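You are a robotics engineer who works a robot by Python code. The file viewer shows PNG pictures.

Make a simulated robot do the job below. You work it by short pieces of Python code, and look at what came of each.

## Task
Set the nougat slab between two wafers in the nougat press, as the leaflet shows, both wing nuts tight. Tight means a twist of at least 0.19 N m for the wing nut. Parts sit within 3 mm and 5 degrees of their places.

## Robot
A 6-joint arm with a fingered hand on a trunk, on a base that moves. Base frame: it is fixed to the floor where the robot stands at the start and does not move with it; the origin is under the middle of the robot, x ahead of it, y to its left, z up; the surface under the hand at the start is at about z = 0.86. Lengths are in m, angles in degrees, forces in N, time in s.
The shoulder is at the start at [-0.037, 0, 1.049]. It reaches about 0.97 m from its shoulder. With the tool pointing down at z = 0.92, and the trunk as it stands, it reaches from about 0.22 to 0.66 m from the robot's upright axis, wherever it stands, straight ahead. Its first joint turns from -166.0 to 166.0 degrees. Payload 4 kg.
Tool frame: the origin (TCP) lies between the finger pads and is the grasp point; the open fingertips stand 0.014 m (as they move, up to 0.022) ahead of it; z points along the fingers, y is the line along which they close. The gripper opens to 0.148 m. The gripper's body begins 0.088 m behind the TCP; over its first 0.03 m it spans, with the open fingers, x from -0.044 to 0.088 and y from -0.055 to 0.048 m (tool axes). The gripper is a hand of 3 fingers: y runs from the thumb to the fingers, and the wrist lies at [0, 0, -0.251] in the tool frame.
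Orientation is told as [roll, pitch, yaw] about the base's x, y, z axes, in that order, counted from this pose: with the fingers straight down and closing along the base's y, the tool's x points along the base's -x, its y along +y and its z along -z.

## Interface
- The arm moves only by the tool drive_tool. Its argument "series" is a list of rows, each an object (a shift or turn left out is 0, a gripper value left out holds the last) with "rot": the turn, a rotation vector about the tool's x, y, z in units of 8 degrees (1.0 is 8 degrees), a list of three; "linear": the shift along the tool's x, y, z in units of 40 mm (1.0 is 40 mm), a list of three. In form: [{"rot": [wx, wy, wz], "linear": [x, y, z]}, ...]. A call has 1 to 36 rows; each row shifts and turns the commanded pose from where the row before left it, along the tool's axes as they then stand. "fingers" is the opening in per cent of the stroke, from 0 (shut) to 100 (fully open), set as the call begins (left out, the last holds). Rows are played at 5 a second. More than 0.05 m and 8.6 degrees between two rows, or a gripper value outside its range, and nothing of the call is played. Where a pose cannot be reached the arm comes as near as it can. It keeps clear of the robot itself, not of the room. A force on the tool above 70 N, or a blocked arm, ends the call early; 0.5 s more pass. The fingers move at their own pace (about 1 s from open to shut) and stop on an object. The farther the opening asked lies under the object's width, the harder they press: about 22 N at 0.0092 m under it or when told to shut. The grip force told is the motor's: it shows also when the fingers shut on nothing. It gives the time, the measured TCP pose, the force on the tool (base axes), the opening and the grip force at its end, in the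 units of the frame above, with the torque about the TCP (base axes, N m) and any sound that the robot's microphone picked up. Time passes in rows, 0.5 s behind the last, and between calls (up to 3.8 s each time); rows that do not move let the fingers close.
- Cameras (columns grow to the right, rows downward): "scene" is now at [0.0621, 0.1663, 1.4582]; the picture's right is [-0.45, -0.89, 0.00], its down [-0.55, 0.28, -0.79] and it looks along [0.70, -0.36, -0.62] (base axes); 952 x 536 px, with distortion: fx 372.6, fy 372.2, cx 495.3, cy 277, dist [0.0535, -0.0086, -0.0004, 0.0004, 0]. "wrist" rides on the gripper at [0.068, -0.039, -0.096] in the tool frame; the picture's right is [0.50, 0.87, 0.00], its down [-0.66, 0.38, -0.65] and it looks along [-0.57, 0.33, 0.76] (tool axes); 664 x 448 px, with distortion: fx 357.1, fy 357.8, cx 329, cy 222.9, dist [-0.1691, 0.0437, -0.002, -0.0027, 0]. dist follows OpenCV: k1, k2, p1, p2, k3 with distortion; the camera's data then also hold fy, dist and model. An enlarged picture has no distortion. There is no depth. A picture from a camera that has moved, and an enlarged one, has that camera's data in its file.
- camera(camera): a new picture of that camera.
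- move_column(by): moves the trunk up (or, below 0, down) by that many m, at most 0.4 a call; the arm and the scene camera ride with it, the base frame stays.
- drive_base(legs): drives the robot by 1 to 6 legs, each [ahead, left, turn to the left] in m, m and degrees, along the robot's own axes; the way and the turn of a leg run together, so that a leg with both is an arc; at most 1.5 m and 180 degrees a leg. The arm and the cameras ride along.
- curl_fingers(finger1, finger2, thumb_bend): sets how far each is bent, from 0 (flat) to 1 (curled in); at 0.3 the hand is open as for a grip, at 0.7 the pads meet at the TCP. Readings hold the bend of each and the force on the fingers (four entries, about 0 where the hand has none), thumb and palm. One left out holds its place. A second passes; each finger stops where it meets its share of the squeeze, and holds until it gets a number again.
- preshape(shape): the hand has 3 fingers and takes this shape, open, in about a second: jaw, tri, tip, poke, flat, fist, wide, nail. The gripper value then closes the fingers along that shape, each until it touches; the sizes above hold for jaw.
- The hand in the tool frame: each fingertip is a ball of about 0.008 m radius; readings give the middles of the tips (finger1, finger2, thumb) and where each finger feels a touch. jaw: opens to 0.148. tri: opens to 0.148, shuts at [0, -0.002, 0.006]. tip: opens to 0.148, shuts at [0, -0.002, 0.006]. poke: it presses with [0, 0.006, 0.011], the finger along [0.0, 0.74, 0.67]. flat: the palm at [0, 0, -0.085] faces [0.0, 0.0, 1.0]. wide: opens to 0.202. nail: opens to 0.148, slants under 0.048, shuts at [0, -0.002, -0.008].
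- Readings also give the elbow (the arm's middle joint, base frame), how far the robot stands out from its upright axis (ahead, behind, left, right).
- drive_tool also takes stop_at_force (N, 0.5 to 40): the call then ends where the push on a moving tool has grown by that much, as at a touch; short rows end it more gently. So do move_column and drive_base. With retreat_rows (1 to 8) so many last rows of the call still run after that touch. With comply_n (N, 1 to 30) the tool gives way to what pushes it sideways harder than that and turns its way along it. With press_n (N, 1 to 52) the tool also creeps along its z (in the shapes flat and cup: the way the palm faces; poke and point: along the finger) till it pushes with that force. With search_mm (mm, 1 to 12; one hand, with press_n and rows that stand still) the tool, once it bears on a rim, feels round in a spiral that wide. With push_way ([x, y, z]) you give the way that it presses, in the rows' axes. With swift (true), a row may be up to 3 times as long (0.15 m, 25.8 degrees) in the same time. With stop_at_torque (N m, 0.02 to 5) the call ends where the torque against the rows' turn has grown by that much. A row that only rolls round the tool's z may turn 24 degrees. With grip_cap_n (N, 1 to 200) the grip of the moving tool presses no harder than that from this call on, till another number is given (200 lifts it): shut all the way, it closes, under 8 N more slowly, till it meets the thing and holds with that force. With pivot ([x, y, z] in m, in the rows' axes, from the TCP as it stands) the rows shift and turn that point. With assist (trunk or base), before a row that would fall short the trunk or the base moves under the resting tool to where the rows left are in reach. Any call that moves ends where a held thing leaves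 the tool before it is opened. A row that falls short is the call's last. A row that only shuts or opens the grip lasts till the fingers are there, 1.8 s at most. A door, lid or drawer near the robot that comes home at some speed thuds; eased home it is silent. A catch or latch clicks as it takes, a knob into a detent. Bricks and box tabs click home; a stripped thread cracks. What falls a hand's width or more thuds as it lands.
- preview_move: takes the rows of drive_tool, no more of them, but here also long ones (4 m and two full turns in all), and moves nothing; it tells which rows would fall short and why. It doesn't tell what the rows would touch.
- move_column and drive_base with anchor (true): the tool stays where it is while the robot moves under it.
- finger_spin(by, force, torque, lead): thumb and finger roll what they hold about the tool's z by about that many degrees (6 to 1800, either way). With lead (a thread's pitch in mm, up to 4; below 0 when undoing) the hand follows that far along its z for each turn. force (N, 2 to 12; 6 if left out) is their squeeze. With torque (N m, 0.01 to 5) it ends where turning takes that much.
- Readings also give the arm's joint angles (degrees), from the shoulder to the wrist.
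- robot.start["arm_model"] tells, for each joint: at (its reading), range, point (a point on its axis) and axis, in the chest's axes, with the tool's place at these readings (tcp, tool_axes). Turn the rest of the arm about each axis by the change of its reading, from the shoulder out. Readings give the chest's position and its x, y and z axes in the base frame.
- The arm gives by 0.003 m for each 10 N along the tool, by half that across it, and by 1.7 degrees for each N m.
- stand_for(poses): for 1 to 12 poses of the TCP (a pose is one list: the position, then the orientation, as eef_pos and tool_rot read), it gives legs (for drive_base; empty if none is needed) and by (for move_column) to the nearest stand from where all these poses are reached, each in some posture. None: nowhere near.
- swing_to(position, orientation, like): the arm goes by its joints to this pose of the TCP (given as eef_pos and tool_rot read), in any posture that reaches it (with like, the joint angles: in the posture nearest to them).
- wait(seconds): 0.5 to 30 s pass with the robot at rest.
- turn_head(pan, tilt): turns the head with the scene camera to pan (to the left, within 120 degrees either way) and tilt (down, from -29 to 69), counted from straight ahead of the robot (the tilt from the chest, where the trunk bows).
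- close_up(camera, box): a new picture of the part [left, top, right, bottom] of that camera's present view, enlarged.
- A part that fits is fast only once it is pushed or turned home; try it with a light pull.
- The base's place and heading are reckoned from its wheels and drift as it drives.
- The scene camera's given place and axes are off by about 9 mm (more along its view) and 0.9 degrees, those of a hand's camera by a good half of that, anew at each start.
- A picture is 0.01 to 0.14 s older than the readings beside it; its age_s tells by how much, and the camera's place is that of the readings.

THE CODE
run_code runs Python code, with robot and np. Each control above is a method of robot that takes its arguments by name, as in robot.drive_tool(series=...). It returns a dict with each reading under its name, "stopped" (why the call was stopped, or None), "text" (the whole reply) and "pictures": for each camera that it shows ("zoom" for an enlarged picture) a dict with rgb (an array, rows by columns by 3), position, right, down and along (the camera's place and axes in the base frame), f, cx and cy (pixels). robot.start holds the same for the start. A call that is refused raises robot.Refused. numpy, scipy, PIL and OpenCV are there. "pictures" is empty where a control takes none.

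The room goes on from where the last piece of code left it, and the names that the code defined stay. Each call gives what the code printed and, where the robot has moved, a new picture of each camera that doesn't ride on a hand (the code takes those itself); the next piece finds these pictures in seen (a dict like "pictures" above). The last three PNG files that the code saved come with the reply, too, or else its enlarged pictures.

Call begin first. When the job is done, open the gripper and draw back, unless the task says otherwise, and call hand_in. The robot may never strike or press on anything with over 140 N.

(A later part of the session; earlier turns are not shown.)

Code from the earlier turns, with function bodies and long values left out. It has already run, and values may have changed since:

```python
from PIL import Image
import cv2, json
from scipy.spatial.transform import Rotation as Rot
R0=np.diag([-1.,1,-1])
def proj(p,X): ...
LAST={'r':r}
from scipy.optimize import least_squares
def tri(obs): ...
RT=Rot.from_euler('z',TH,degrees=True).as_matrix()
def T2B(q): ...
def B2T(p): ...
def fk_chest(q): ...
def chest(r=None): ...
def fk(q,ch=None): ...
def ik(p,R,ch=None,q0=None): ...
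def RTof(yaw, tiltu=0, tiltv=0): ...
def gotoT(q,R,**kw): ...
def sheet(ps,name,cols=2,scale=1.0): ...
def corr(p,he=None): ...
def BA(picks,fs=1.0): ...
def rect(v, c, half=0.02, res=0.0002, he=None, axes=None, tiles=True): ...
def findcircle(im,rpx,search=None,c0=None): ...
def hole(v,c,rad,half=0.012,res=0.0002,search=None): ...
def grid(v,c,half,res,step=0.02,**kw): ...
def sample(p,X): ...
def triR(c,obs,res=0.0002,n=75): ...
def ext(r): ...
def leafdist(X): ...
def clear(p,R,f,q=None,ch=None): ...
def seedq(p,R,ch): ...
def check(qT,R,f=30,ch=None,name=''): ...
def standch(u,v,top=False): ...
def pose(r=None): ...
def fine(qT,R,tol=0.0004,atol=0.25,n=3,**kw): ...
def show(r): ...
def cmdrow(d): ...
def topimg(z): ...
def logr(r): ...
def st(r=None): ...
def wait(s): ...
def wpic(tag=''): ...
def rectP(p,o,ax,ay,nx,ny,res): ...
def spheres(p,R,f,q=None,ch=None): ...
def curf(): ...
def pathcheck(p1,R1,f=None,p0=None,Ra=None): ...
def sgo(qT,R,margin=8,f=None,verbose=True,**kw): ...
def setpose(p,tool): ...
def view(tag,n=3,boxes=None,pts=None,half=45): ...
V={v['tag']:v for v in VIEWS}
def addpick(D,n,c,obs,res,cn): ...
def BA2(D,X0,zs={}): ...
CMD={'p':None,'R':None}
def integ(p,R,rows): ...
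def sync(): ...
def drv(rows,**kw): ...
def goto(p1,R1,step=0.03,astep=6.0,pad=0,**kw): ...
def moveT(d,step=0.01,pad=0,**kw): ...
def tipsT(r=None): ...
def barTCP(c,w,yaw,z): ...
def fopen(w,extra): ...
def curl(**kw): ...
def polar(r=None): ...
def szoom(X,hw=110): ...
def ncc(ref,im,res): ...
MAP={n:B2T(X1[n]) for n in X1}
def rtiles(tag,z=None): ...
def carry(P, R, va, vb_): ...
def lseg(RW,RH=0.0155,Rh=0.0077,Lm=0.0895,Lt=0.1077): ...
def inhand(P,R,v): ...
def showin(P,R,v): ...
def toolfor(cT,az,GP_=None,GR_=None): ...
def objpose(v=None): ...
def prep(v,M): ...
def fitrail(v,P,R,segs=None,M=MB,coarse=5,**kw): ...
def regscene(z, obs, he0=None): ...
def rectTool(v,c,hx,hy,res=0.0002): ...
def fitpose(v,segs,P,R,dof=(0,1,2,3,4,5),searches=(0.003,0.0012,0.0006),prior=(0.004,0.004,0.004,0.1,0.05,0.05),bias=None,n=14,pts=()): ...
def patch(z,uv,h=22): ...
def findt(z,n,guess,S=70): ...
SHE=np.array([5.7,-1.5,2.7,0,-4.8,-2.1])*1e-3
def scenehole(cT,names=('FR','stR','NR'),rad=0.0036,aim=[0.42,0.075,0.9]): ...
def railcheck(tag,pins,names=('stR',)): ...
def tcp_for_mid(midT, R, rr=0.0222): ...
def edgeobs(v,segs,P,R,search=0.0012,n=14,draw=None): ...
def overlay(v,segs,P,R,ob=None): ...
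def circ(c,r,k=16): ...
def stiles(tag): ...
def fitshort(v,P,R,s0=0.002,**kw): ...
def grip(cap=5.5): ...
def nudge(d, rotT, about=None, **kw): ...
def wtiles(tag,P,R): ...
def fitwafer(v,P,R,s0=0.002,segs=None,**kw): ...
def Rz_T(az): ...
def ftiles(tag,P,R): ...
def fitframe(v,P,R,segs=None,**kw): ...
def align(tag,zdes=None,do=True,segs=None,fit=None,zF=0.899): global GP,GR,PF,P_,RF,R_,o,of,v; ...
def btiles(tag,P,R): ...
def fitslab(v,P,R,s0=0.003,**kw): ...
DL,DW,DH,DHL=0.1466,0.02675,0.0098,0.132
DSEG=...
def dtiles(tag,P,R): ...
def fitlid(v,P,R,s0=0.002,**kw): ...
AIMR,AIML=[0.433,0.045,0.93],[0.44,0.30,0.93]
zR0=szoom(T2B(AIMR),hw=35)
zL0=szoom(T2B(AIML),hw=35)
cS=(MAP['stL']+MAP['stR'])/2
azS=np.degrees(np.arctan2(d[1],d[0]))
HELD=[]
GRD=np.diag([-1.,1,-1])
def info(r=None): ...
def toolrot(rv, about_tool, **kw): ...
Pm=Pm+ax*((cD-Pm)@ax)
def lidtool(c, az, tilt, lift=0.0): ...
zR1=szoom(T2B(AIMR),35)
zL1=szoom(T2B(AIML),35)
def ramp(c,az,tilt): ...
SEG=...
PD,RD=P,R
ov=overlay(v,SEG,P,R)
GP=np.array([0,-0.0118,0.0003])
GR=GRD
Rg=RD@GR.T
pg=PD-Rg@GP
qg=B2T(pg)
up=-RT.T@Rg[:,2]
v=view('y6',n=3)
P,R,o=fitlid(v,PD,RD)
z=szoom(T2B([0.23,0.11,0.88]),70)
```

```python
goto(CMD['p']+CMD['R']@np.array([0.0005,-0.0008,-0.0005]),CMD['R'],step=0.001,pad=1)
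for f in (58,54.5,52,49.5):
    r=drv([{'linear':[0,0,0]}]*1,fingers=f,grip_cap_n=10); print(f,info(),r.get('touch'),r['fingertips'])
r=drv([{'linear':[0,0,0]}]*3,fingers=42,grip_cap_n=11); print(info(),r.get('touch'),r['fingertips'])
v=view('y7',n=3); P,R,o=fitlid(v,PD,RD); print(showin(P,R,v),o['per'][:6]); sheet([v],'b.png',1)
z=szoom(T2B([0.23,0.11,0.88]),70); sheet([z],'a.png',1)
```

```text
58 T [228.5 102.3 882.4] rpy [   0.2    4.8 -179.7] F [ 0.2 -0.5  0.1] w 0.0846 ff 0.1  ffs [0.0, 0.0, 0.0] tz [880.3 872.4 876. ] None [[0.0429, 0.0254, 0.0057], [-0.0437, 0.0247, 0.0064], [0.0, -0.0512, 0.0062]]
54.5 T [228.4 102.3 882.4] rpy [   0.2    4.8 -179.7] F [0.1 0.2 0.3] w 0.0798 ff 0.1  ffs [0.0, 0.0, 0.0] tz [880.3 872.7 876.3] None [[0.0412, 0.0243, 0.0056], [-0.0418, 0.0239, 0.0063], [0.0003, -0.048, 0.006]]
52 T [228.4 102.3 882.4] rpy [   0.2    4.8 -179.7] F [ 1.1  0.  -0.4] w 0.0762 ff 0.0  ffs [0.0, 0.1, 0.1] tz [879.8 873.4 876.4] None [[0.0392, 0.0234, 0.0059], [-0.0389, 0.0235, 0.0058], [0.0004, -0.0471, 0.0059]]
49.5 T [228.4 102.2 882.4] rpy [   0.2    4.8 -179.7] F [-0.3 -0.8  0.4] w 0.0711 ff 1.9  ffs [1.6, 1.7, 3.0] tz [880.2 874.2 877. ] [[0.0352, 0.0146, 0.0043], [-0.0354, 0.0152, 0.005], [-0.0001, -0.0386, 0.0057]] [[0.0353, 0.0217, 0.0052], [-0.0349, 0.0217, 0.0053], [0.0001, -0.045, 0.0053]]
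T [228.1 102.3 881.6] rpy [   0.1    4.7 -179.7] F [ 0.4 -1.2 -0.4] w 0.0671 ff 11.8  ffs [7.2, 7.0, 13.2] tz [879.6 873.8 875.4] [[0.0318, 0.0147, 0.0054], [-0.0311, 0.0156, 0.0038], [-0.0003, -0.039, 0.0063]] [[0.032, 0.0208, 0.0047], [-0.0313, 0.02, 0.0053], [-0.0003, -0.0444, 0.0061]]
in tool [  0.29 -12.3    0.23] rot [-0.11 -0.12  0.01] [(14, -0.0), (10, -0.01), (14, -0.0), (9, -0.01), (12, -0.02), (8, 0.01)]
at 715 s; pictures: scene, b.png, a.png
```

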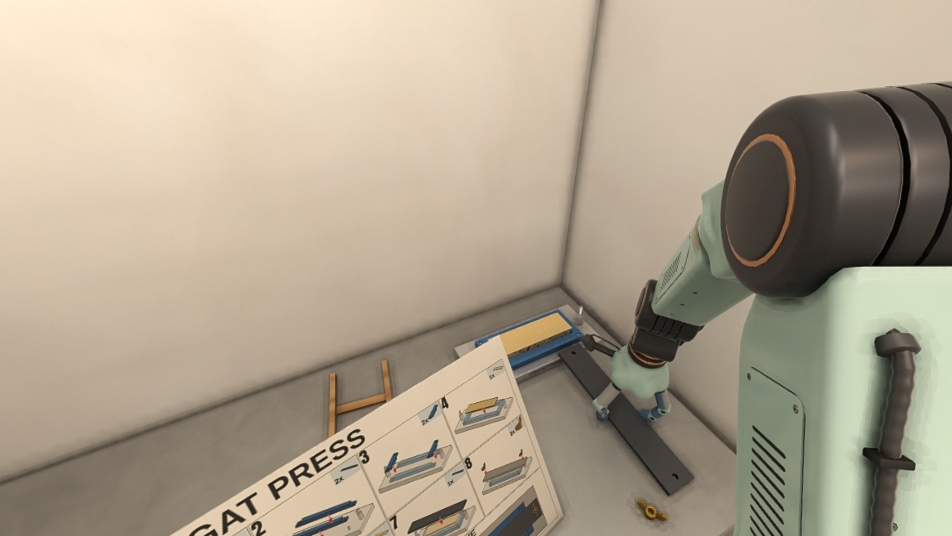

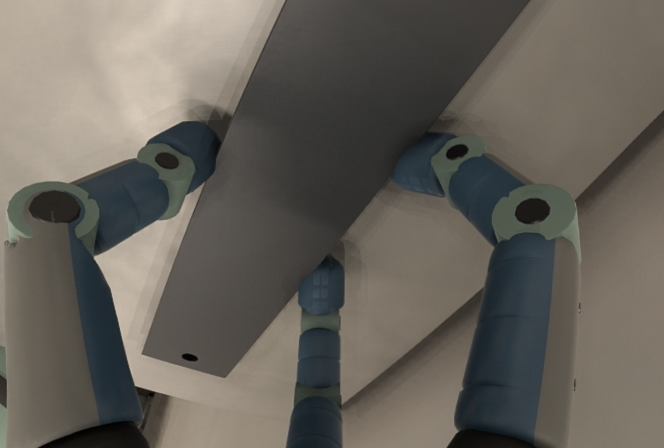

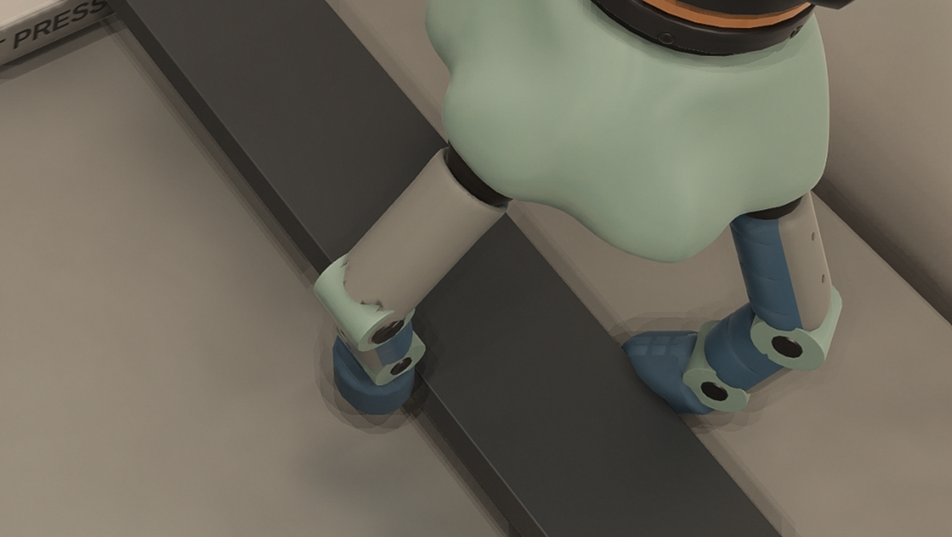

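```python
GP,GR=inhand(P,R,v)
def lidcheck(tag):
    global GP,GR
    p_,R_=objpose(); v=dtiles(tag,p_,R_); p_,R_=objpose(v); P,R,o=fitlid(v,p_,R_); print(tag,'t',LAST['r']['time_s'],showin(P,R,v),'rms %.3f'%np.std(o['res']),'T',np.round(B2T(P)*1000,1),np.round(Rot.from_matrix(RT.T@R).as_euler('xyz',degrees=True),2))
    if np.std(o['res'])<0.08: GP,GR=inhand(P,R,v)
    return v,P,R,o
r=moveT([0,0,0.005],step=0.002,pad=3); print(info(),r.get('touch'))
lidcheck('z1')
wait(4); print(info()); lidcheck('z2')
for k in range(2):
    a=CMD['R'].T@RT@np.array([0,0.008,0])/0.04
    rows=[{'linear':list(s*a)} for s in (1,-1,-1,1,1,-1,-1,1)]+[{'linear':[0,0,0]}]*2
    r=drv(rows); print(info(),r.get('sound')); lidcheck('z3%d'%k)
```

```text
T [229.  102.6 886.1] rpy [   0.3    4.7 -179.6] F [ 0.2  0.3 -4. ] w 0.0671 ff 10.9  ffs [7.3, 7.1, 14.5] tz [882.3 878.4 879.9] [[0.032, 0.0126, 0.0056], [-0.0321, 0.0124, 0.006], [0.0001, -0.0408, 0.0056]]
z1 t 715.8 in tool [  0.17 -13.82   1.  ] rot [-0.23  0.   -0.17] rms 0.036 T [229.2 116.4 885. ] [   0.03    4.73 -179.74]
T [229.  102.6 886. ] rpy [   0.3    4.7 -179.6] F [ 0.3  0.1 -3.5] w 0.0671 ff 11.0  ffs [7.3, 7.2, 14.6] tz [882.3 878.3 879.9]
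z2 t 719.8 in tool [  0.16 -13.84   1.01] rot [-0.25  0.01 -0.17] rms 0.035 T [229.2 116.4 885. ] [   0.01    4.73 -179.74]
T [228.8 102.8 887.6] rpy [  -0.3    4.5 -179.7] F [ 0.2 -0.3 -3.2] w 0.0671 ff 11.4  ffs [7.3, 7.3, 14.4] tz [883.5 879.8 881.9] None
z30 t 722.0 in tool [  0.17 -13.96   1.06] rot [-0.21  0.03 -0.19] rms 0.034 T [229.  116.7 886.6] [  -0.53    4.5  -179.87]
T [228.  103.1 886.1] rpy [  -0.3    4.5 -179.7] F [ 0.4  0.4 -5. ] w 0.0671 ff 11.0  ffs [7.3, 7.3, 14.4] tz [882.1 878.4 880.4] None
z31 t 724.0 in tool [  0.18 -13.99   1.11] rot [-0.18  0.04 -0.19] rms 0.035 T [228.2 117.1 885.1] [  -0.47    4.5  -179.9 ]
at 724 s; pictures: scene, 1322_zoom.png, 1323_zoom.png, 1324_zoom.png
```

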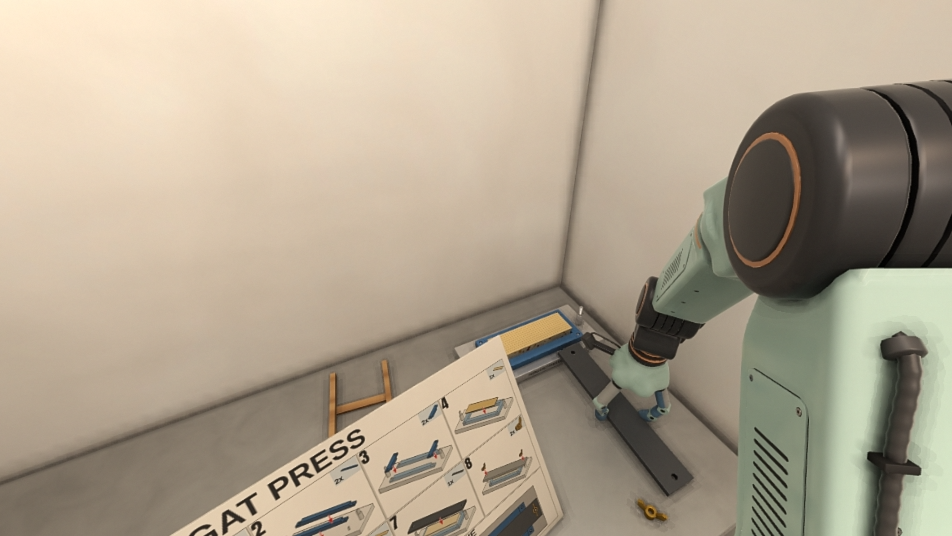

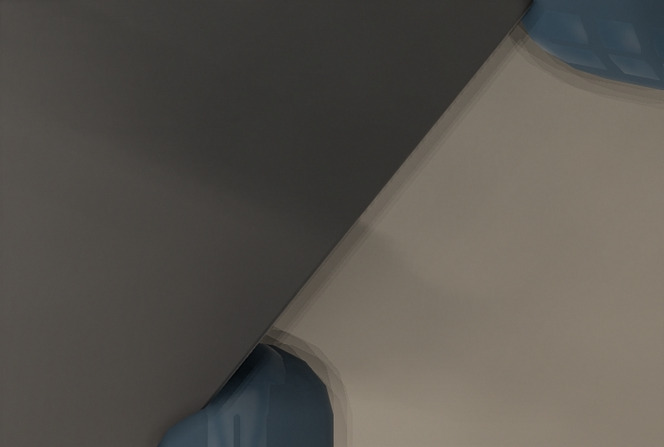

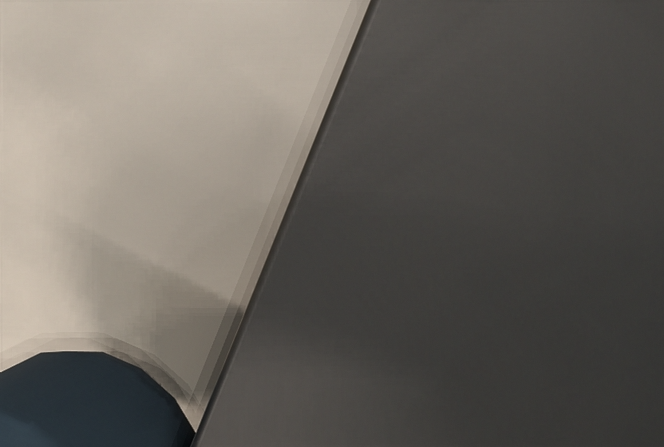

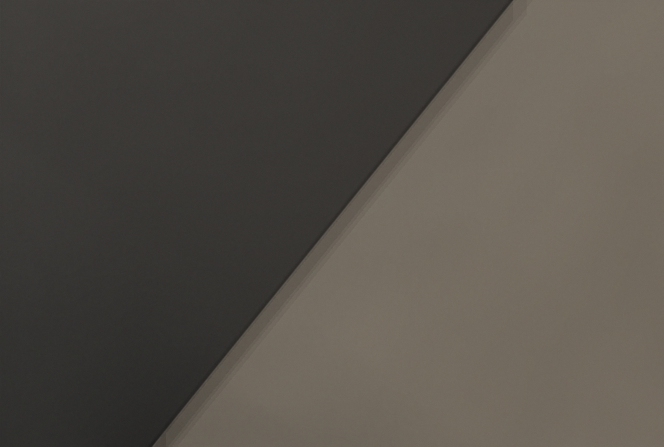

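```python
def srows(p0,Ra,p1,Rb,vmax=0.008,amax=2.5):
    d=np.linalg.norm(p1-p0); rv=Rot.from_matrix(Ra.T@Rb).as_rotvec()
    n=int(max(3,np.ceil(1.57*max(d/vmax,np.degrees(np.linalg.norm(rv))/amax)))); n=min(n,35)
    s=(1-np.cos(np.linspace(0,np.pi,n+1)))/2; rows=[]
    for a,b in zip(s[:-1],s[1:]):
        Rr=Ra@Rot.from_rotvec(rv*a).as_matrix(); rows.append({'linear':(Rr.T@(p1-p0)*(b-a)/0.04).tolist(),'rot':(np.degrees(rv)*(b-a)/8).tolist()})
    return rows
def smooth(qT,R,f=50,margin=8,vmax=0.008,amax=2.5,**kw):
    best,em,q=pathcheck(T2B(qT),R,f)
    if min(v[0] for v in best.values())<margin or em>1.0: raise RuntimeError('unsafe/unreachable %s %s err %.1f q %s'%(qT,best,em,np.round(q)))
    r=drv(srows(CMD['p'],CMD['R'],T2B(qT),R,vmax,amax)+[{'linear':[0,0,0]}],**kw); print(info(),min(best.items(),key=lambda kv:kv[1][0]),r.get('sound'))
    if r['stopped']: raise RuntimeError(r['stopped'])
    return r
HELD[:]=[(GP+GR@np.array([sx*DL,sy*DW,-0.005]),0.005) for sx in (1,-1) for sy in (1,-1)]
q,Rq=toolfor(np.array([0.229,0.120,0.925]),180.3); smooth(q,Rq)
q,Rq=toolfor(np.array([0.25,0.16,0.955]),180.3); smooth(q,Rq); lidcheck('z4')
for az in (225,270.58):
    q,Rq=toolfor(np.array([0.27,0.165,0.958]),az); check(q,Rq,50)
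q,Rq=toolfor(np.array([0.27,0.165,0.958]),270.58); smooth(q,Rq,amax=4); v,P,R,o=lidcheck('z5')
sheet([v],'a.png',1)
```

```text
T [229.4 106.2 925.7] rpy [   0.1    0.  -179.4] F [-0.3 -0.4 -3.4] w 0.0671 ff 11.2  ffs [7.1, 7.4, 14.5] tz [919.2 919.6 919.6] ('right', (71, 'wrist')) None
T [249.5 145.8 956.4] rpy [   0.1    0.  -179.5] F [ 0.3  0.4 -4.9] w 0.0672 ff 11.0  ffs [7.2, 7.5, 14.5] tz [950.  950.4 950.4] ('right', (88, 'wrist')) None
z4 t 728.5 in tool [  0.24 -14.     1.2 ] rot [-0.19  0.06 -0.19] rms 0.034 T [249.6 159.8 955.2] [  -0.1     0.06 -179.65]
 [0.28  0.155 0.959] q [ 25  10 113   5  47  17] err 0.0 {'back': (196, 'held'), 'right': (57, 'held'), 'leaf': (76, 'cam')}
 [0.284 0.165 0.959] q [ 23  10 113   5  47 -27] err 0.0 {'back': (259, 'wrist'), 'right': (33, 'held'), 'leaf': (46, 'held')}
T [284.1 164.5 959.6] rpy [  0.1  -0.2 -89.4] F [ 0.6  0.2 -4.6] w 0.0671 ff 10.8  ffs [7.0, 7.7, 14.6] tz [953.1 953.7 953.5] ('right', (31, 'held')) None
z5 t 735.8 in tool [  0.03 -14.02   1.47] rot [-0.3  0.1 -0.2] rms 0.050 T [270.1 164.4 958.1] [ -0.19  -0.06 -89.61]
at 736 s; pictures: scene, a.png
```

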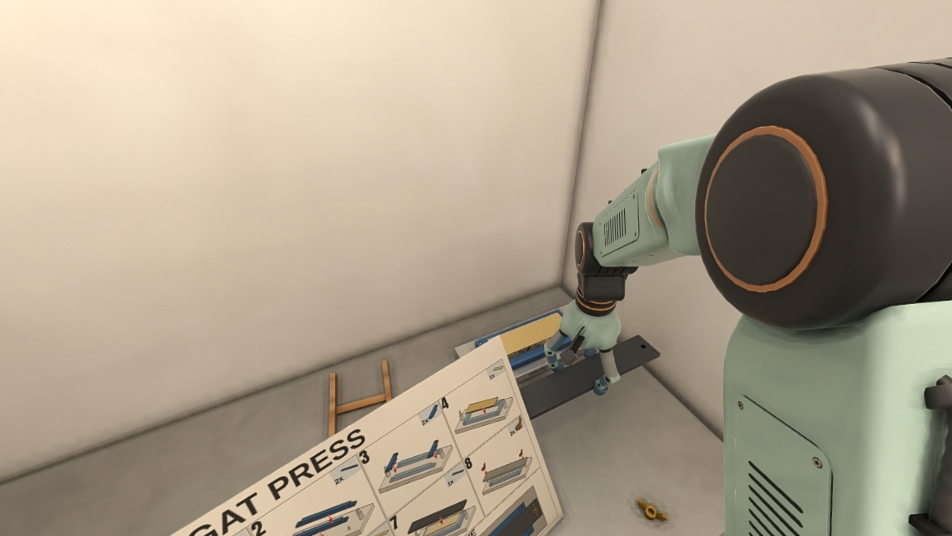

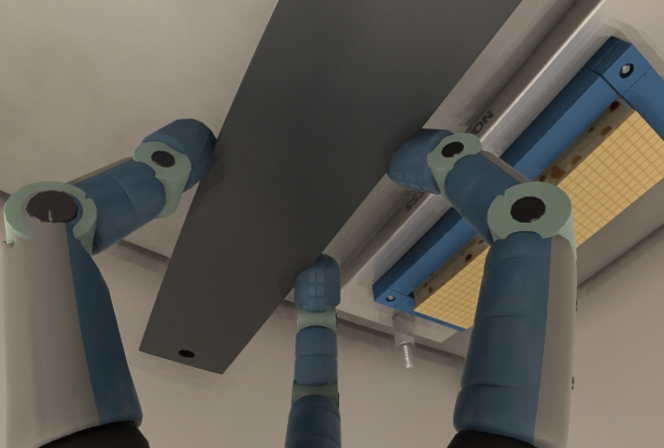

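```python
q,Rq=toolfor(np.array([cS[0],cS[1],0.955]),azS); check(q,Rq,50); smooth(q,Rq,vmax=0.010)
q,Rq=toolfor(np.array([cS[0],cS[1],0.9475]),azS); smooth(q,Rq,vmax=0.004)
v,P,R,o=lidcheck('z6')
print('holes',np.round(B2T(P+R@np.array([0.132,0,0]))*1000,1),np.round(B2T(P+R@np.array([-0.132,0,0]))*1000,1),'studs',MAP['stR']*1000,MAP['stL']*1000)
zR2=szoom(T2B(AIMR),35); zL2=szoom(T2B(AIML),35)
sheet([zR0,zR2,zL0,zL2],'a.png',2,0.7); sheet([v]+v['tiles'][:1],'b.png',2)
print(SHE)
```

```text
[0.445 0.177 0.957] q [ 16  30  79   3  61 -18] err 0.0 {'back': (98, 'wrist'), 'right': (46, 'held'), 'leaf': (133, 'cam')}
T [445.3 177.8 956.3] rpy [  0.3   0.1 -89.2] F [-0.3  0.5 -3.9] w 0.0671 ff 11.4  ffs [7.0, 7.5, 14.5] tz [950.  950.3 950.1] ('right', (34, 'held')) None
T [446.1 178.2 948.5] rpy [  0.3   0.1 -89. ] F [ 0.4  0.  -4.6] w 0.0671 ff 10.8  ffs [7.0, 7.6, 14.7] tz [942.1 942.4 942.2] ('right', (46, 'held')) None
z6 t 742.2 in tool [ -0.39 -14.45   0.9 ] rot [-0.13  0.46 -0.04] rms 0.075 T [431.6 177.6 947.5] [  0.18   0.58 -89.03]
holes [433.8  45.7 946.2] [429.4 309.5 948.8] studs [432.6615  45.1917 932.3445] [429.9694 309.2994 932.1963]
[ 0.0057 -0.0015  0.0027  0.     -0.0048 -0.0021]
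at 742 s; pictures: scene, a.png, b.png
```

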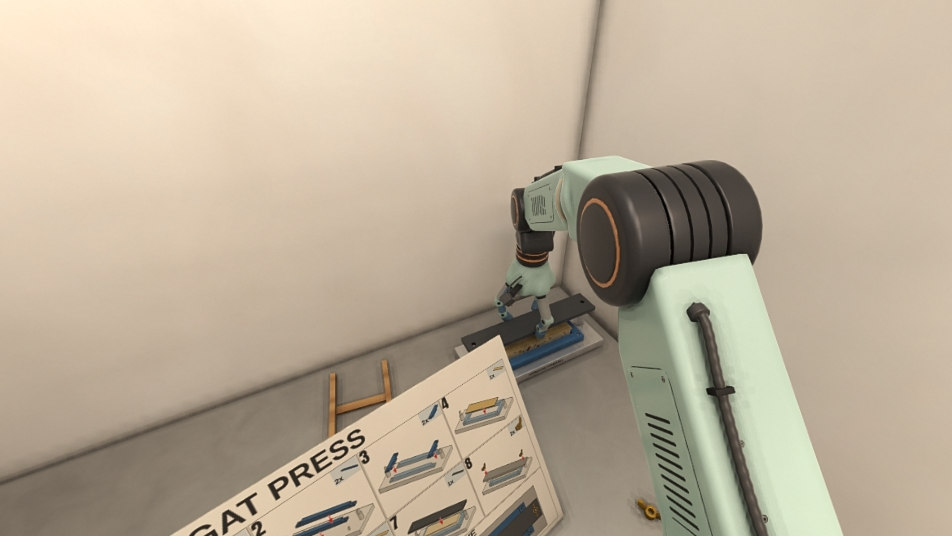

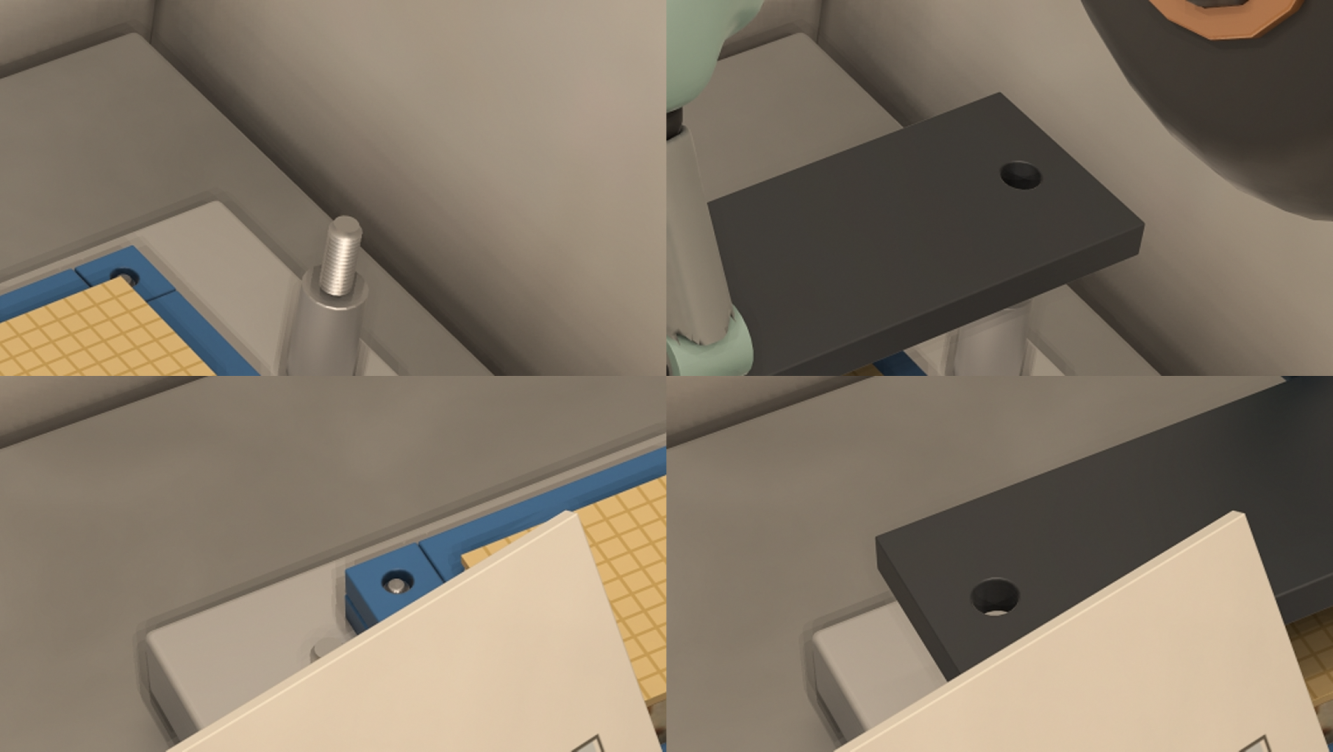

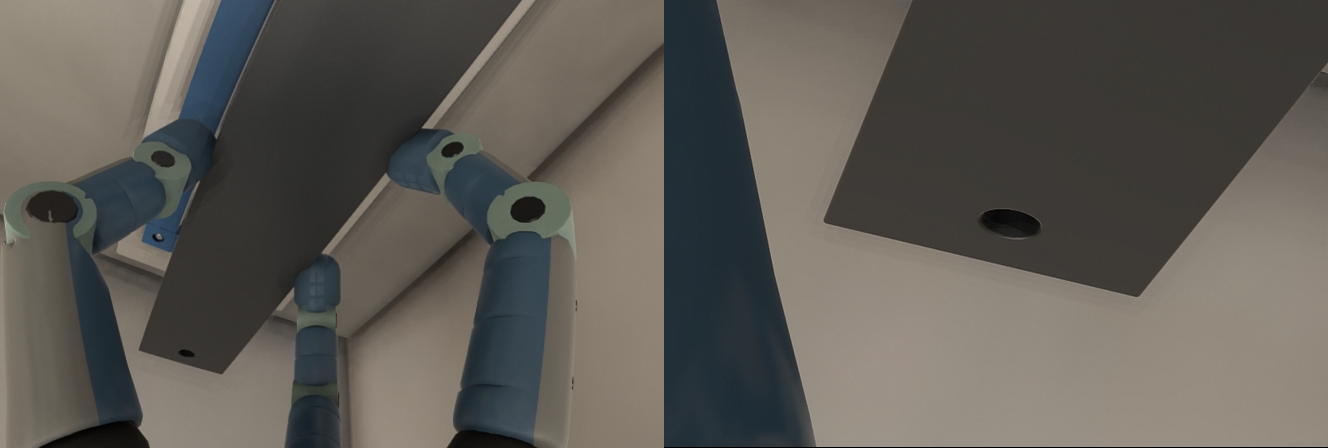

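```python
def scenelid(zt,zR,zL,show=None):
    out=[];ims=[]
    for z,z0,n,uv0,zz in ((zR,zR0,'stR',(494,321),zt[0]),(zL,zL0,'stL',(469,390),zt[1])):
        # image shift between reference and now is negligible (static camera); register by a pure rotation on the stud top
        s=least_squares(lambda x:np.r_[(proj(corr(z0,SHE+np.r_[0,0,0,x]*1e-3),T2B(MAP[n]))[0]-uv0),x*0.01],np.zeros(3))
        zc=corr(dict(z0,rgb=z['rgb']),SHE+np.r_[0,0,0,s.x]*1e-3); zc['tiles']=[]
        c=np.array([MAP[n][0],MAP[n][1],zz]); im=rect(zc,c,0.012,0.0001,he=np.zeros(6))
        g=cv2.cvtColor(im,cv2.COLOR_RGB2GRAY); im2=np.clip((im.astype(float)-20)*3,0,255).astype(np.uint8)
        (cx,cy,rr),sc_=findcircle(im2,48.5,search=35); d=np.array([-(cy-120)*0.1,-(cx-120)*0.1]); out.append(d)
        cv2.circle(im2,(int(cx*16),int(cy*16)),int(rr*16),(255,0,0),1,cv2.LINE_AA,4); cv2.drawMarker(im2,(120,120),(0,255,0)); ims.append(im2); print(n,'hole-stud (mm)',np.round(d,2),'r',round(rr*0.1,2))
    return out,ims
GP5,GR5=inhand(*fitlid(V['z5'],*[a for a in (V['z5']['tool'][0]+V['z5']['tool'][1]@np.array([0.0002,-0.014,0.0013]),V['z5']['tool'][1]@GRD)])[:2],V['z5'])
GP4,GR4=inhand(*fitlid(V['z4'],*[a for a in (V['z4']['tool'][0]+V['z4']['tool'][1]@np.array([0.0002,-0.014,0.0013]),V['z4']['tool'][1]@GRD)])[:2],V['z4'])
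GP,GR=(GP4+GP5)/2,GR4
P,R=objpose(); hR=B2T(P+R@np.array([0.132,0,0])); hL=B2T(P+R@np.array([-0.132,0,0])); print(np.round(hR*1000,1),np.round(hL*1000,1), np.round((hR-MAP['stR'])*1000,1), np.round((hL-MAP['stL'])*1000,1))
o_,ims=scenelid((hR[2],hL[2]),zR2,zL2); sheet(ims+[zL0['rgb'][330:450,400:540].repeat(2,0).repeat(2,1)],'a.png',3,1.6)
# direct comparison of the lid's image in the wrist camera
for t in ('z4','z5','z6'):
    vv=V[t]; p_,R_=vv['tool']; c=B2T(p_+R_@(GP+GR@np.array([0.132,0,0]))); X,rr,sc_,im=hole(vv,c,0.00485); print(t,np.round(R_.T@(T2B(X)-p_)*1000,2),round(rr*1000,2))
```

```text
[433.9  46.1 946.6] [430.2 310.1 947.4] [ 1.2  1.  14.3] [ 0.2  0.8 15.2]
stR hole-stud (mm) [ 1.14 -0.86] r 4.8
stL hole-stud (mm) [ 0.08 -0.75] r 4.88
z4 [-131.94  -14.35    1.47] 4.88
z5 [-131.13  -14.46    1.47] 4.64
z6 [-130.84  -14.57    1.47] 4.63
at 742 s; pictures: a.png
```

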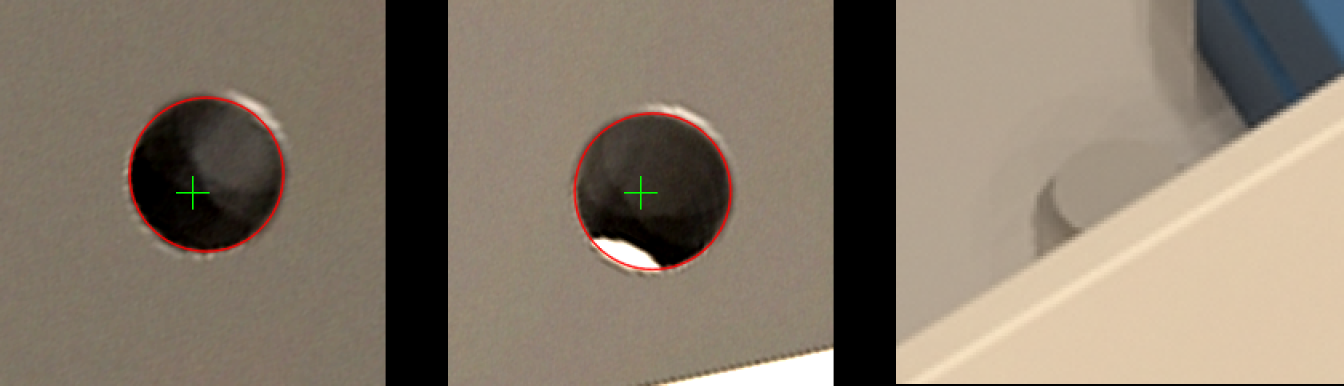

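```python
P,R=objpose()
nudge([-0.0004,0,0],[-0.15,0,-0.2],about=P,pad=1); print(info())
for dz in (0.004,0.004,0.004,0.004):
    r=moveT([0,0,-dz],step=0.001,stop_at_force=2.0,pad=2); P,R=objpose(); print(info(),r.get('mean force'),r['torque'] if 'torque' in r else None,np.round(B2T(P)*1000,1))
    if r['stopped']: break
zR2=szoom(T2B(AIMR),35); zL2=szoom(T2B(AIML),35)
sheet([zR2,zL2],'a.png',2,0.7)
```

```text
T [446.  178.2 948.5] rpy [  0.3   0.1 -89. ] F [-0.3 -0.8 -3.8] w 0.0671 ff 11.2  ffs [7.0, 7.6, 14.6] tz [942.1 942.4 942.2]
T [445.5 178.  943.6] rpy [  0.4   0.1 -89.1] F [-0.   1.1 -4.4] w 0.0671 ff 10.7  ffs [7.1, 7.5, 14.6] tz [937.3 937.6 937.3] [-0.27, -0.07, -3.97] [0.0, -0.1, 0.01] [431.5 177.9 942.2]
T [445.1 176.8 940.6] rpy [  0.4   0.  -89. ] F [-0.5 -0.1 -4.4] w 0.0671 ff 10.2  ffs [7.0, 7.6, 14.7] tz [934.2 934.6 934.3] [-0.01, -0.22, -3.97] [0.02, -0.08, -0.02] [431.1 176.7 939.1]
T [445.4 177.6 936.4] rpy [  0.4   0.  -89. ] F [-0.6  0.2 -4.7] w 0.0671 ff 10.7  ffs [6.9, 7.7, 14.7] tz [930.  930.4 930. ] [-0.01, -0.08, -4.42] [0.03, -0.06, 0.01] [431.4 177.5 934.9]
T [445.9 178.3 932.6] rpy [  0.4   0.  -89. ] F [-0.2  0.7 -4.5] w 0.0671 ff 11.4  ffs [7.1, 7.7, 14.6] tz [926.3 926.6 926.3] [-0.13, -0.14, -3.95] [-0.01, -0.07, -0.02] [431.9 178.2 931.2]
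at 748 s; pictures: scene, a.png
```

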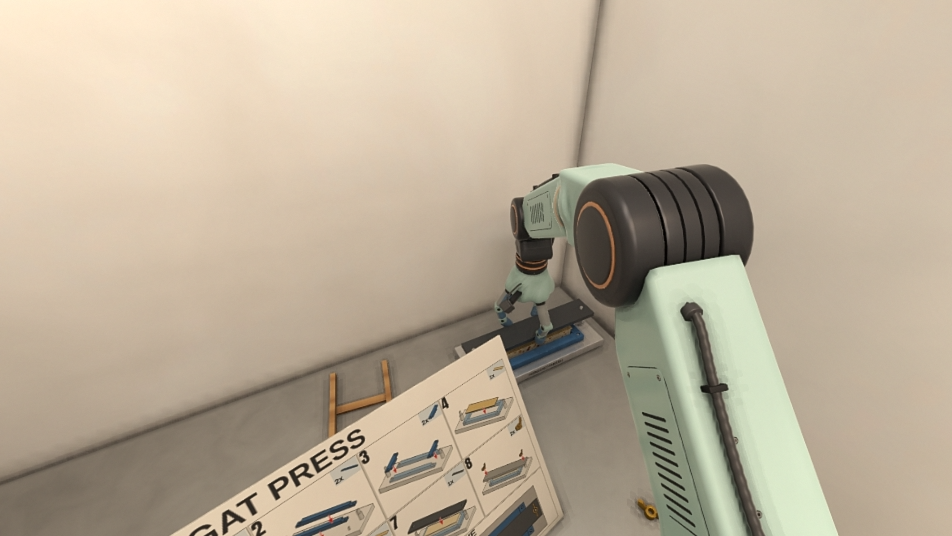

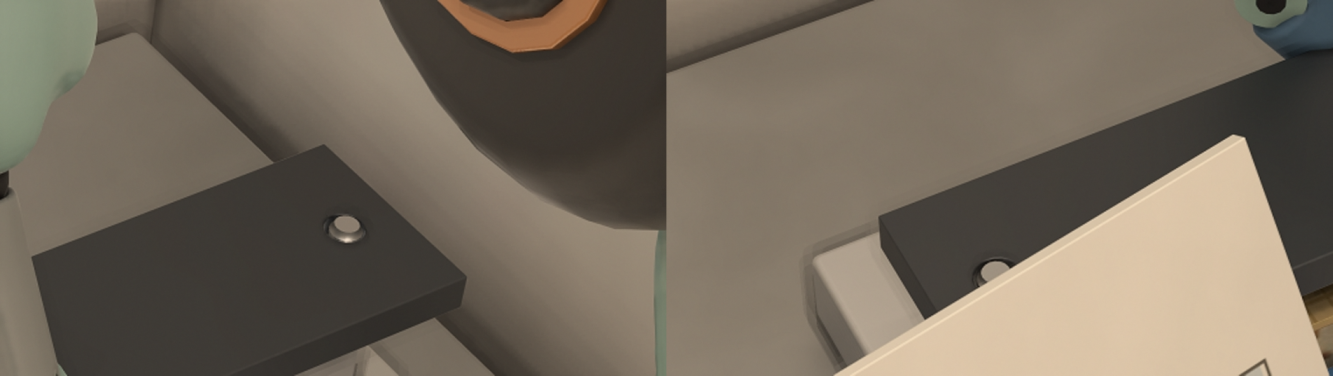

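```python
for dz in (0.006,0.0012,0.0012,0.001,0.001,0.001,0.001,0.001):
    r=moveT([0,0,-dz],step=0.001,stop_at_force=2.5,pad=3); P,R=objpose(); print(info(),r.get('mean force'),np.round(B2T(P)*1000,1),r['touch'])
    fz=(r.get('mean force') or r['ft_force'])[2]
    if r['stopped'] or fz>-1.2: break
zR2=szoom(T2B([0.43,0.15,0.915]),50)
sheet([zR2],'a.png',1)
```

```text
T [445.2 178.5 926.3] rpy [  0.3   0.1 -89.1] F [-0.6 -0.3 -4.4] w 0.0671 ff 11.0  ffs [7.0, 7.5, 14.6] tz [920.  920.3 920.1] [-0.18, 0.27, -4.31] [431.2 178.4 924.9] [[0.0319, 0.0131, 0.0064], [-0.0316, 0.0129, 0.0059], [-0.0001, -0.0407, 0.0062]]
T [446.4 178.1 925.9] rpy [  0.5   0.1 -89.1] F [ 0.6  0.2 -4.7] w 0.0671 ff 10.9  ffs [7.0, 7.6, 14.5] tz [919.6 919.9 919.5] [-0.19, -0.1, -4.14] [432.4 178.  924.4] [[0.0322, 0.0128, 0.0066], [-0.0325, 0.0127, 0.0055], [0.0001, -0.0409, 0.006]]
T [445.8 177.8 923.9] rpy [  0.3   0.  -89. ] F [-0.1 -0.3 -3.4] w 0.0671 ff 11.3  ffs [7.1, 7.6, 14.7] tz [917.5 917.8 917.6] [0.08, -0.06, -3.17] [431.8 177.7 922.4] [[0.0321, 0.0133, 0.0058], [-0.0317, 0.0128, 0.0056], [0.0004, -0.0408, 0.0056]]
STOPPED stopped in row 4: the force on the tool changed by as much as was aske
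T [445.7 177.9 923.9] rpy [  0.3   0.  -89. ] F [-0.5  0.2 -1.8] w 0.0671 ff 11.3 stopped in row 4: the force on the tool changed by as much as was asked; the commanded pose now lies on the row's line, as far along as the tool got ffs [6.9, 7.5, 14.7] tz [917.6 917.9 917.7] [0.17, -0.03, -2.28] [431.7 177.8 922.5] [[0.0318, 0.0124, 0.0057], [-0.0323, 0.0132, 0.0055], [-0.0003, -0.0414, 0.0062]]
at 754 s; pictures: scene, a.png
```

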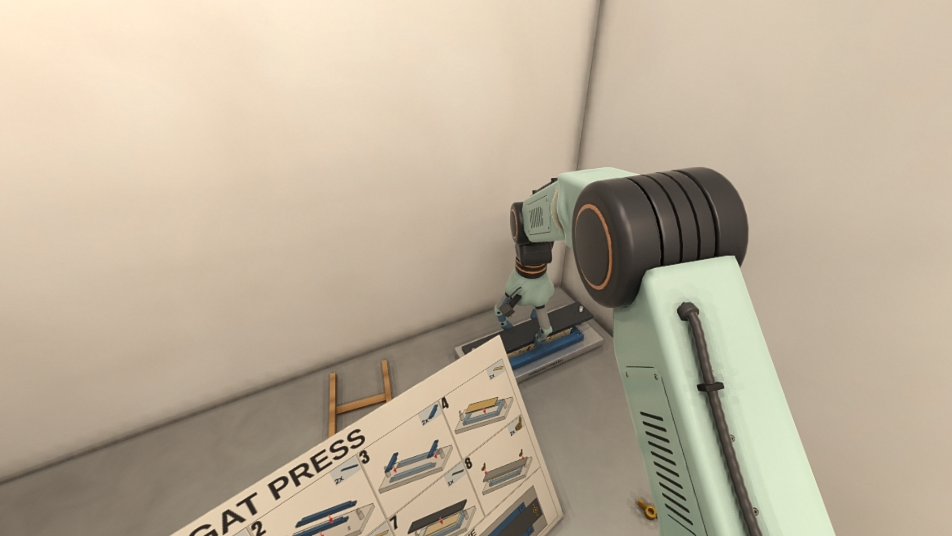

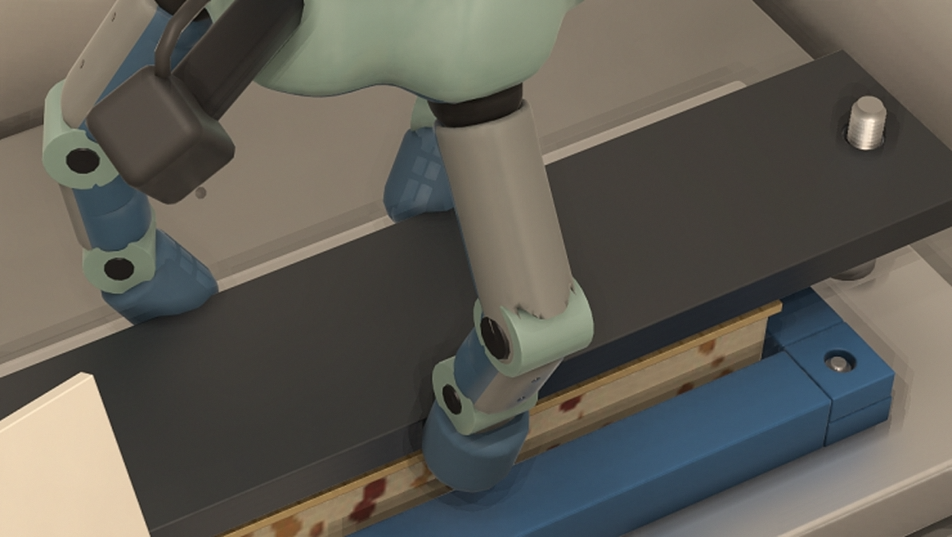

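```python
r=moveT([0,0,-0.0005],step=0.001,pad=2); print(info(),r.get('mean force'))
r=drv([{'linear':[0,0,0]}]*2,fingers=53); print(info(),r.get('sound'))
r=drv([{'linear':[0,0,0]}]*2,fingers=64); print(info(),r.get('sound'))
HELD[:]=[]
moveT([0,0,0.04],step=0.01); 
sgo([0.40,0.17,1.02],RTof(-100),f=80,step=0.025); wait(0.5)
v=view('a1',n=3)
z=szoom(T2B([0.43,0.15,0.915]),60); sheet([z],'a.png',1); sheet([v],'b.png',1)
Image.fromarray(grid(v,[0.43,0.15,0.9222],(0.08,0.15),0.0003)).save('c.png')
```

```text
T [445.7 177.9 923.9] rpy [  0.3   0.  -89. ] F [-0.2  0.1 -2.6] w 0.0671 ff 11.4  ffs [6.9, 7.5, 14.7] tz [917.5 917.8 917.6] [-0.09, 0.02, -2.44]
T [445.7 177.8 923. ] rpy [  0.3   0.  -89. ] F [-0.7  0.2  0.4] w 0.0746 ff 0.0  ffs [0.1, 0.2, 0.5] tz [917.  916.8 916.9] None
T [445.8 177.8 923. ] rpy [  0.3   0.  -89. ] F [ 0.5 -0.5 -0.4] w 0.0934 ff 0.0  ffs [0.0, 0.1, 0.0] tz [917.3 916.8 916.8] None
T [ 400.8  169.2 1020.9] rpy [   0.1    0.  -100.1] F [-0.9  1.1 -0.3] w 0.1159 ff 0.1  ('leaf', (97, 'cam'))
at 760 s; pictures: scene, a.png, b.png, c.png
```

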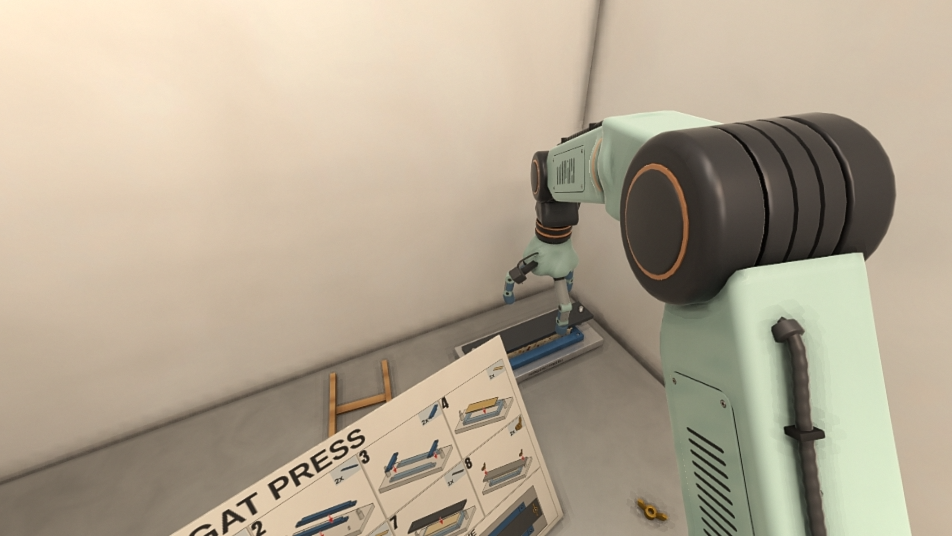

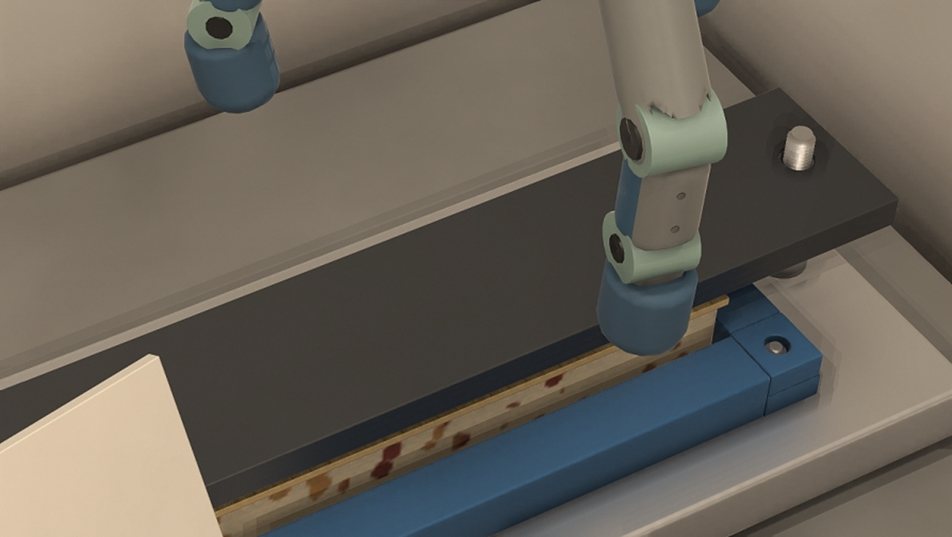

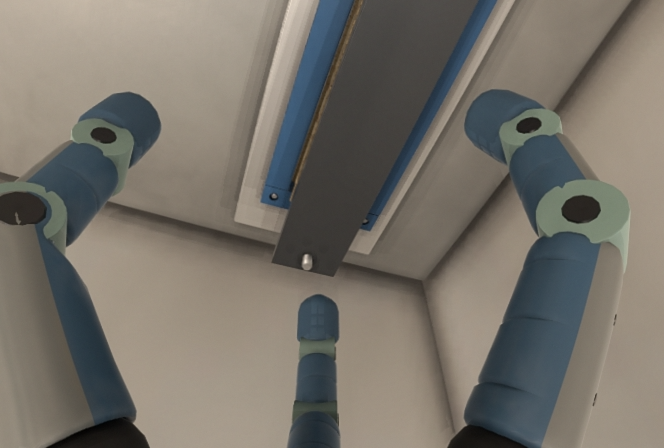

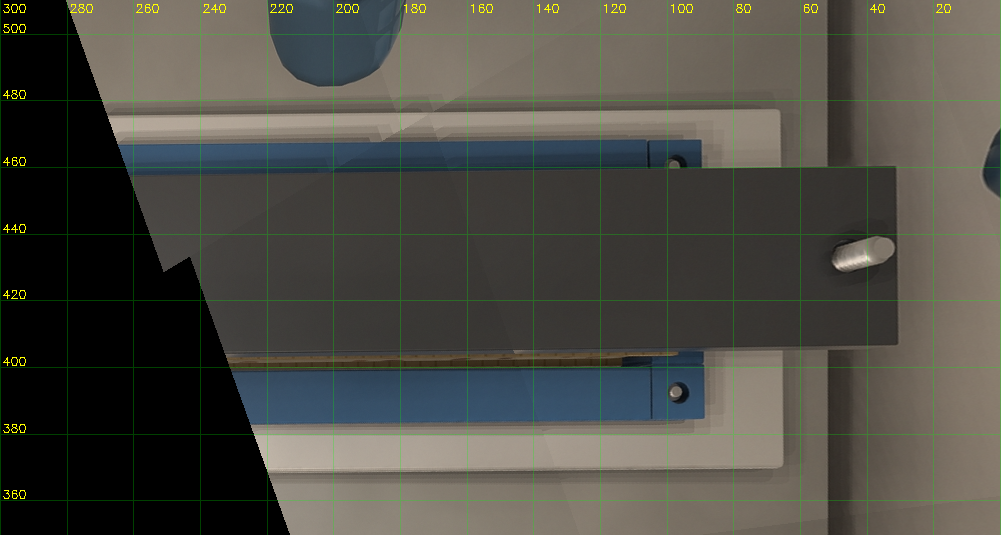

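```python
for ps in (-200,-220,-240,-260):
    for qq in ([0.40,0.375,0.96],[0.41,0.39,0.95],[0.39,0.38,0.93]):
        check(np.array(qq),RTof(ps),60,name=str(ps))
```

```text
-200 [0.4   0.375 0.96 ] q [ -5  21  95  -1  55 116] err 0.0 {'back': (83, 'cam'), 'right': (280, 'elbow'), 'leaf': (87, 'wrist')}
-200 [0.41 0.39 0.95] q [ -7  23  93  -1  55 118] err 0.0 {'back': (73, 'cam'), 'right': (282, 'upper'), 'leaf': (91, 'fore')}
-200 [0.39 0.38 0.93] q [ -6  22  99  -1  50 117] err 0.0 {'back': (93, 'cam'), 'right': (282, 'upper'), 'leaf': (68, 'fore')}
-220 [0.4   0.375 0.96 ] q [ -5  21  95  -1  55 136] err 0.0 {'back': (83, 'cam'), 'right': (280, 'elbow'), 'leaf': (87, 'wrist')}
-220 [0.41 0.39 0.95] q [ -7  23  93  -1  55 138] err 0.0 {'back': (73, 'cam'), 'right': (282, 'upper'), 'leaf': (91, 'fore')}
-220 [0.39 0.38 0.93] q [ -6  22  99  -1  50 137] err 0.0 {'back': (93, 'cam'), 'right': (282, 'upper'), 'leaf': (68, 'fore')}
-240 [0.4   0.375 0.96 ] q [ -5  21  95  -1  55 156] err 0.0 {'back': (93, 'cam'), 'right': (280, 'elbow'), 'leaf': (87, 'wrist')}
-240 [0.41 0.39 0.95] q [ -7  23  93  -1  55 158] err 0.0 {'back': (83, 'cam'), 'right': (282, 'upper'), 'leaf': (91, 'fore')}
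-240 [0.39 0.38 0.93] q [ -6  22  99  -1  50 157] err 0.0 {'back': (103, 'cam'), 'right': (282, 'upper'), 'leaf': (68, 'fore')}
-260 [0.4   0.375 0.96 ] q [ -4  21  95   1  55 172] err 6.9 {'back': (113, 'cam'), 'right': (277, 'elbow'), 'leaf': (87, 'wrist')}
-260 [0.41 0.39 0.95] q [ -6  23  93   2  54 172] err 10.1 {'back': (103, 'cam'), 'right': (281, 'elbow'), 'leaf': (90, 'fore')}
-260 [0.39 0.38 0.93] q [ -5  22  99   2  50 172] err 7.8 {'back': (123, 'cam'), 'right': (279, 'elbow'), 'leaf': (67, 'fore')}
at 760 s; pictures: none, as the robot has not moved
```

```python
N2=np.array([0.365,0.393,0.87])
sgo([0.42,0.30,1.0],RTof(-170),f=70,step=0.03,astep=7)
ims=[]
for tag,qq,ps in (('n2a',[0.415,0.385,0.95],-225),('n2b',[0.385,0.44,0.94],-150),('n2c',[0.365,0.395,0.93],-90)):
    sgo(np.array(qq),RTof(ps),step=0.025,astep=7); wait(0.5)
    v=view(tag,pts=[N2],half=40); ims+= [v['rgb'],v['tiles'][0]['rgb']] if v['tiles'] else [v['rgb'],v['rgb']]
sheet(ims,'a.png',2)
```

```text
T [419.8 300.6 998.9] rpy [   0.1   -0.1 -169.9] F [0.3 0.1 1.2] w 0.1033 ff 0.0  ('back', (82, 'cam'))
T [415.3 385.5 950.3] rpy [  0.1   0.1 135. ] F [-0.4 -0.9 -0.6] w 0.1033 ff 0.1  ('back', (65, 'cam'))
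T [384.3 439.2 940.8] rpy [   0.2    0.3 -149.9] F [-0.6 -0.4 -0.5] w 0.1033 ff 0.1  ('back', (70, 'cam'))
T [365.5 396.4 932.1] rpy [  0.1   0.2 -89.8] F [1.  0.2 0. ] w 0.1033 ff 0.1  ('leaf', (55, 'wrist'))
at 771 s; pictures: scene, a.png
```

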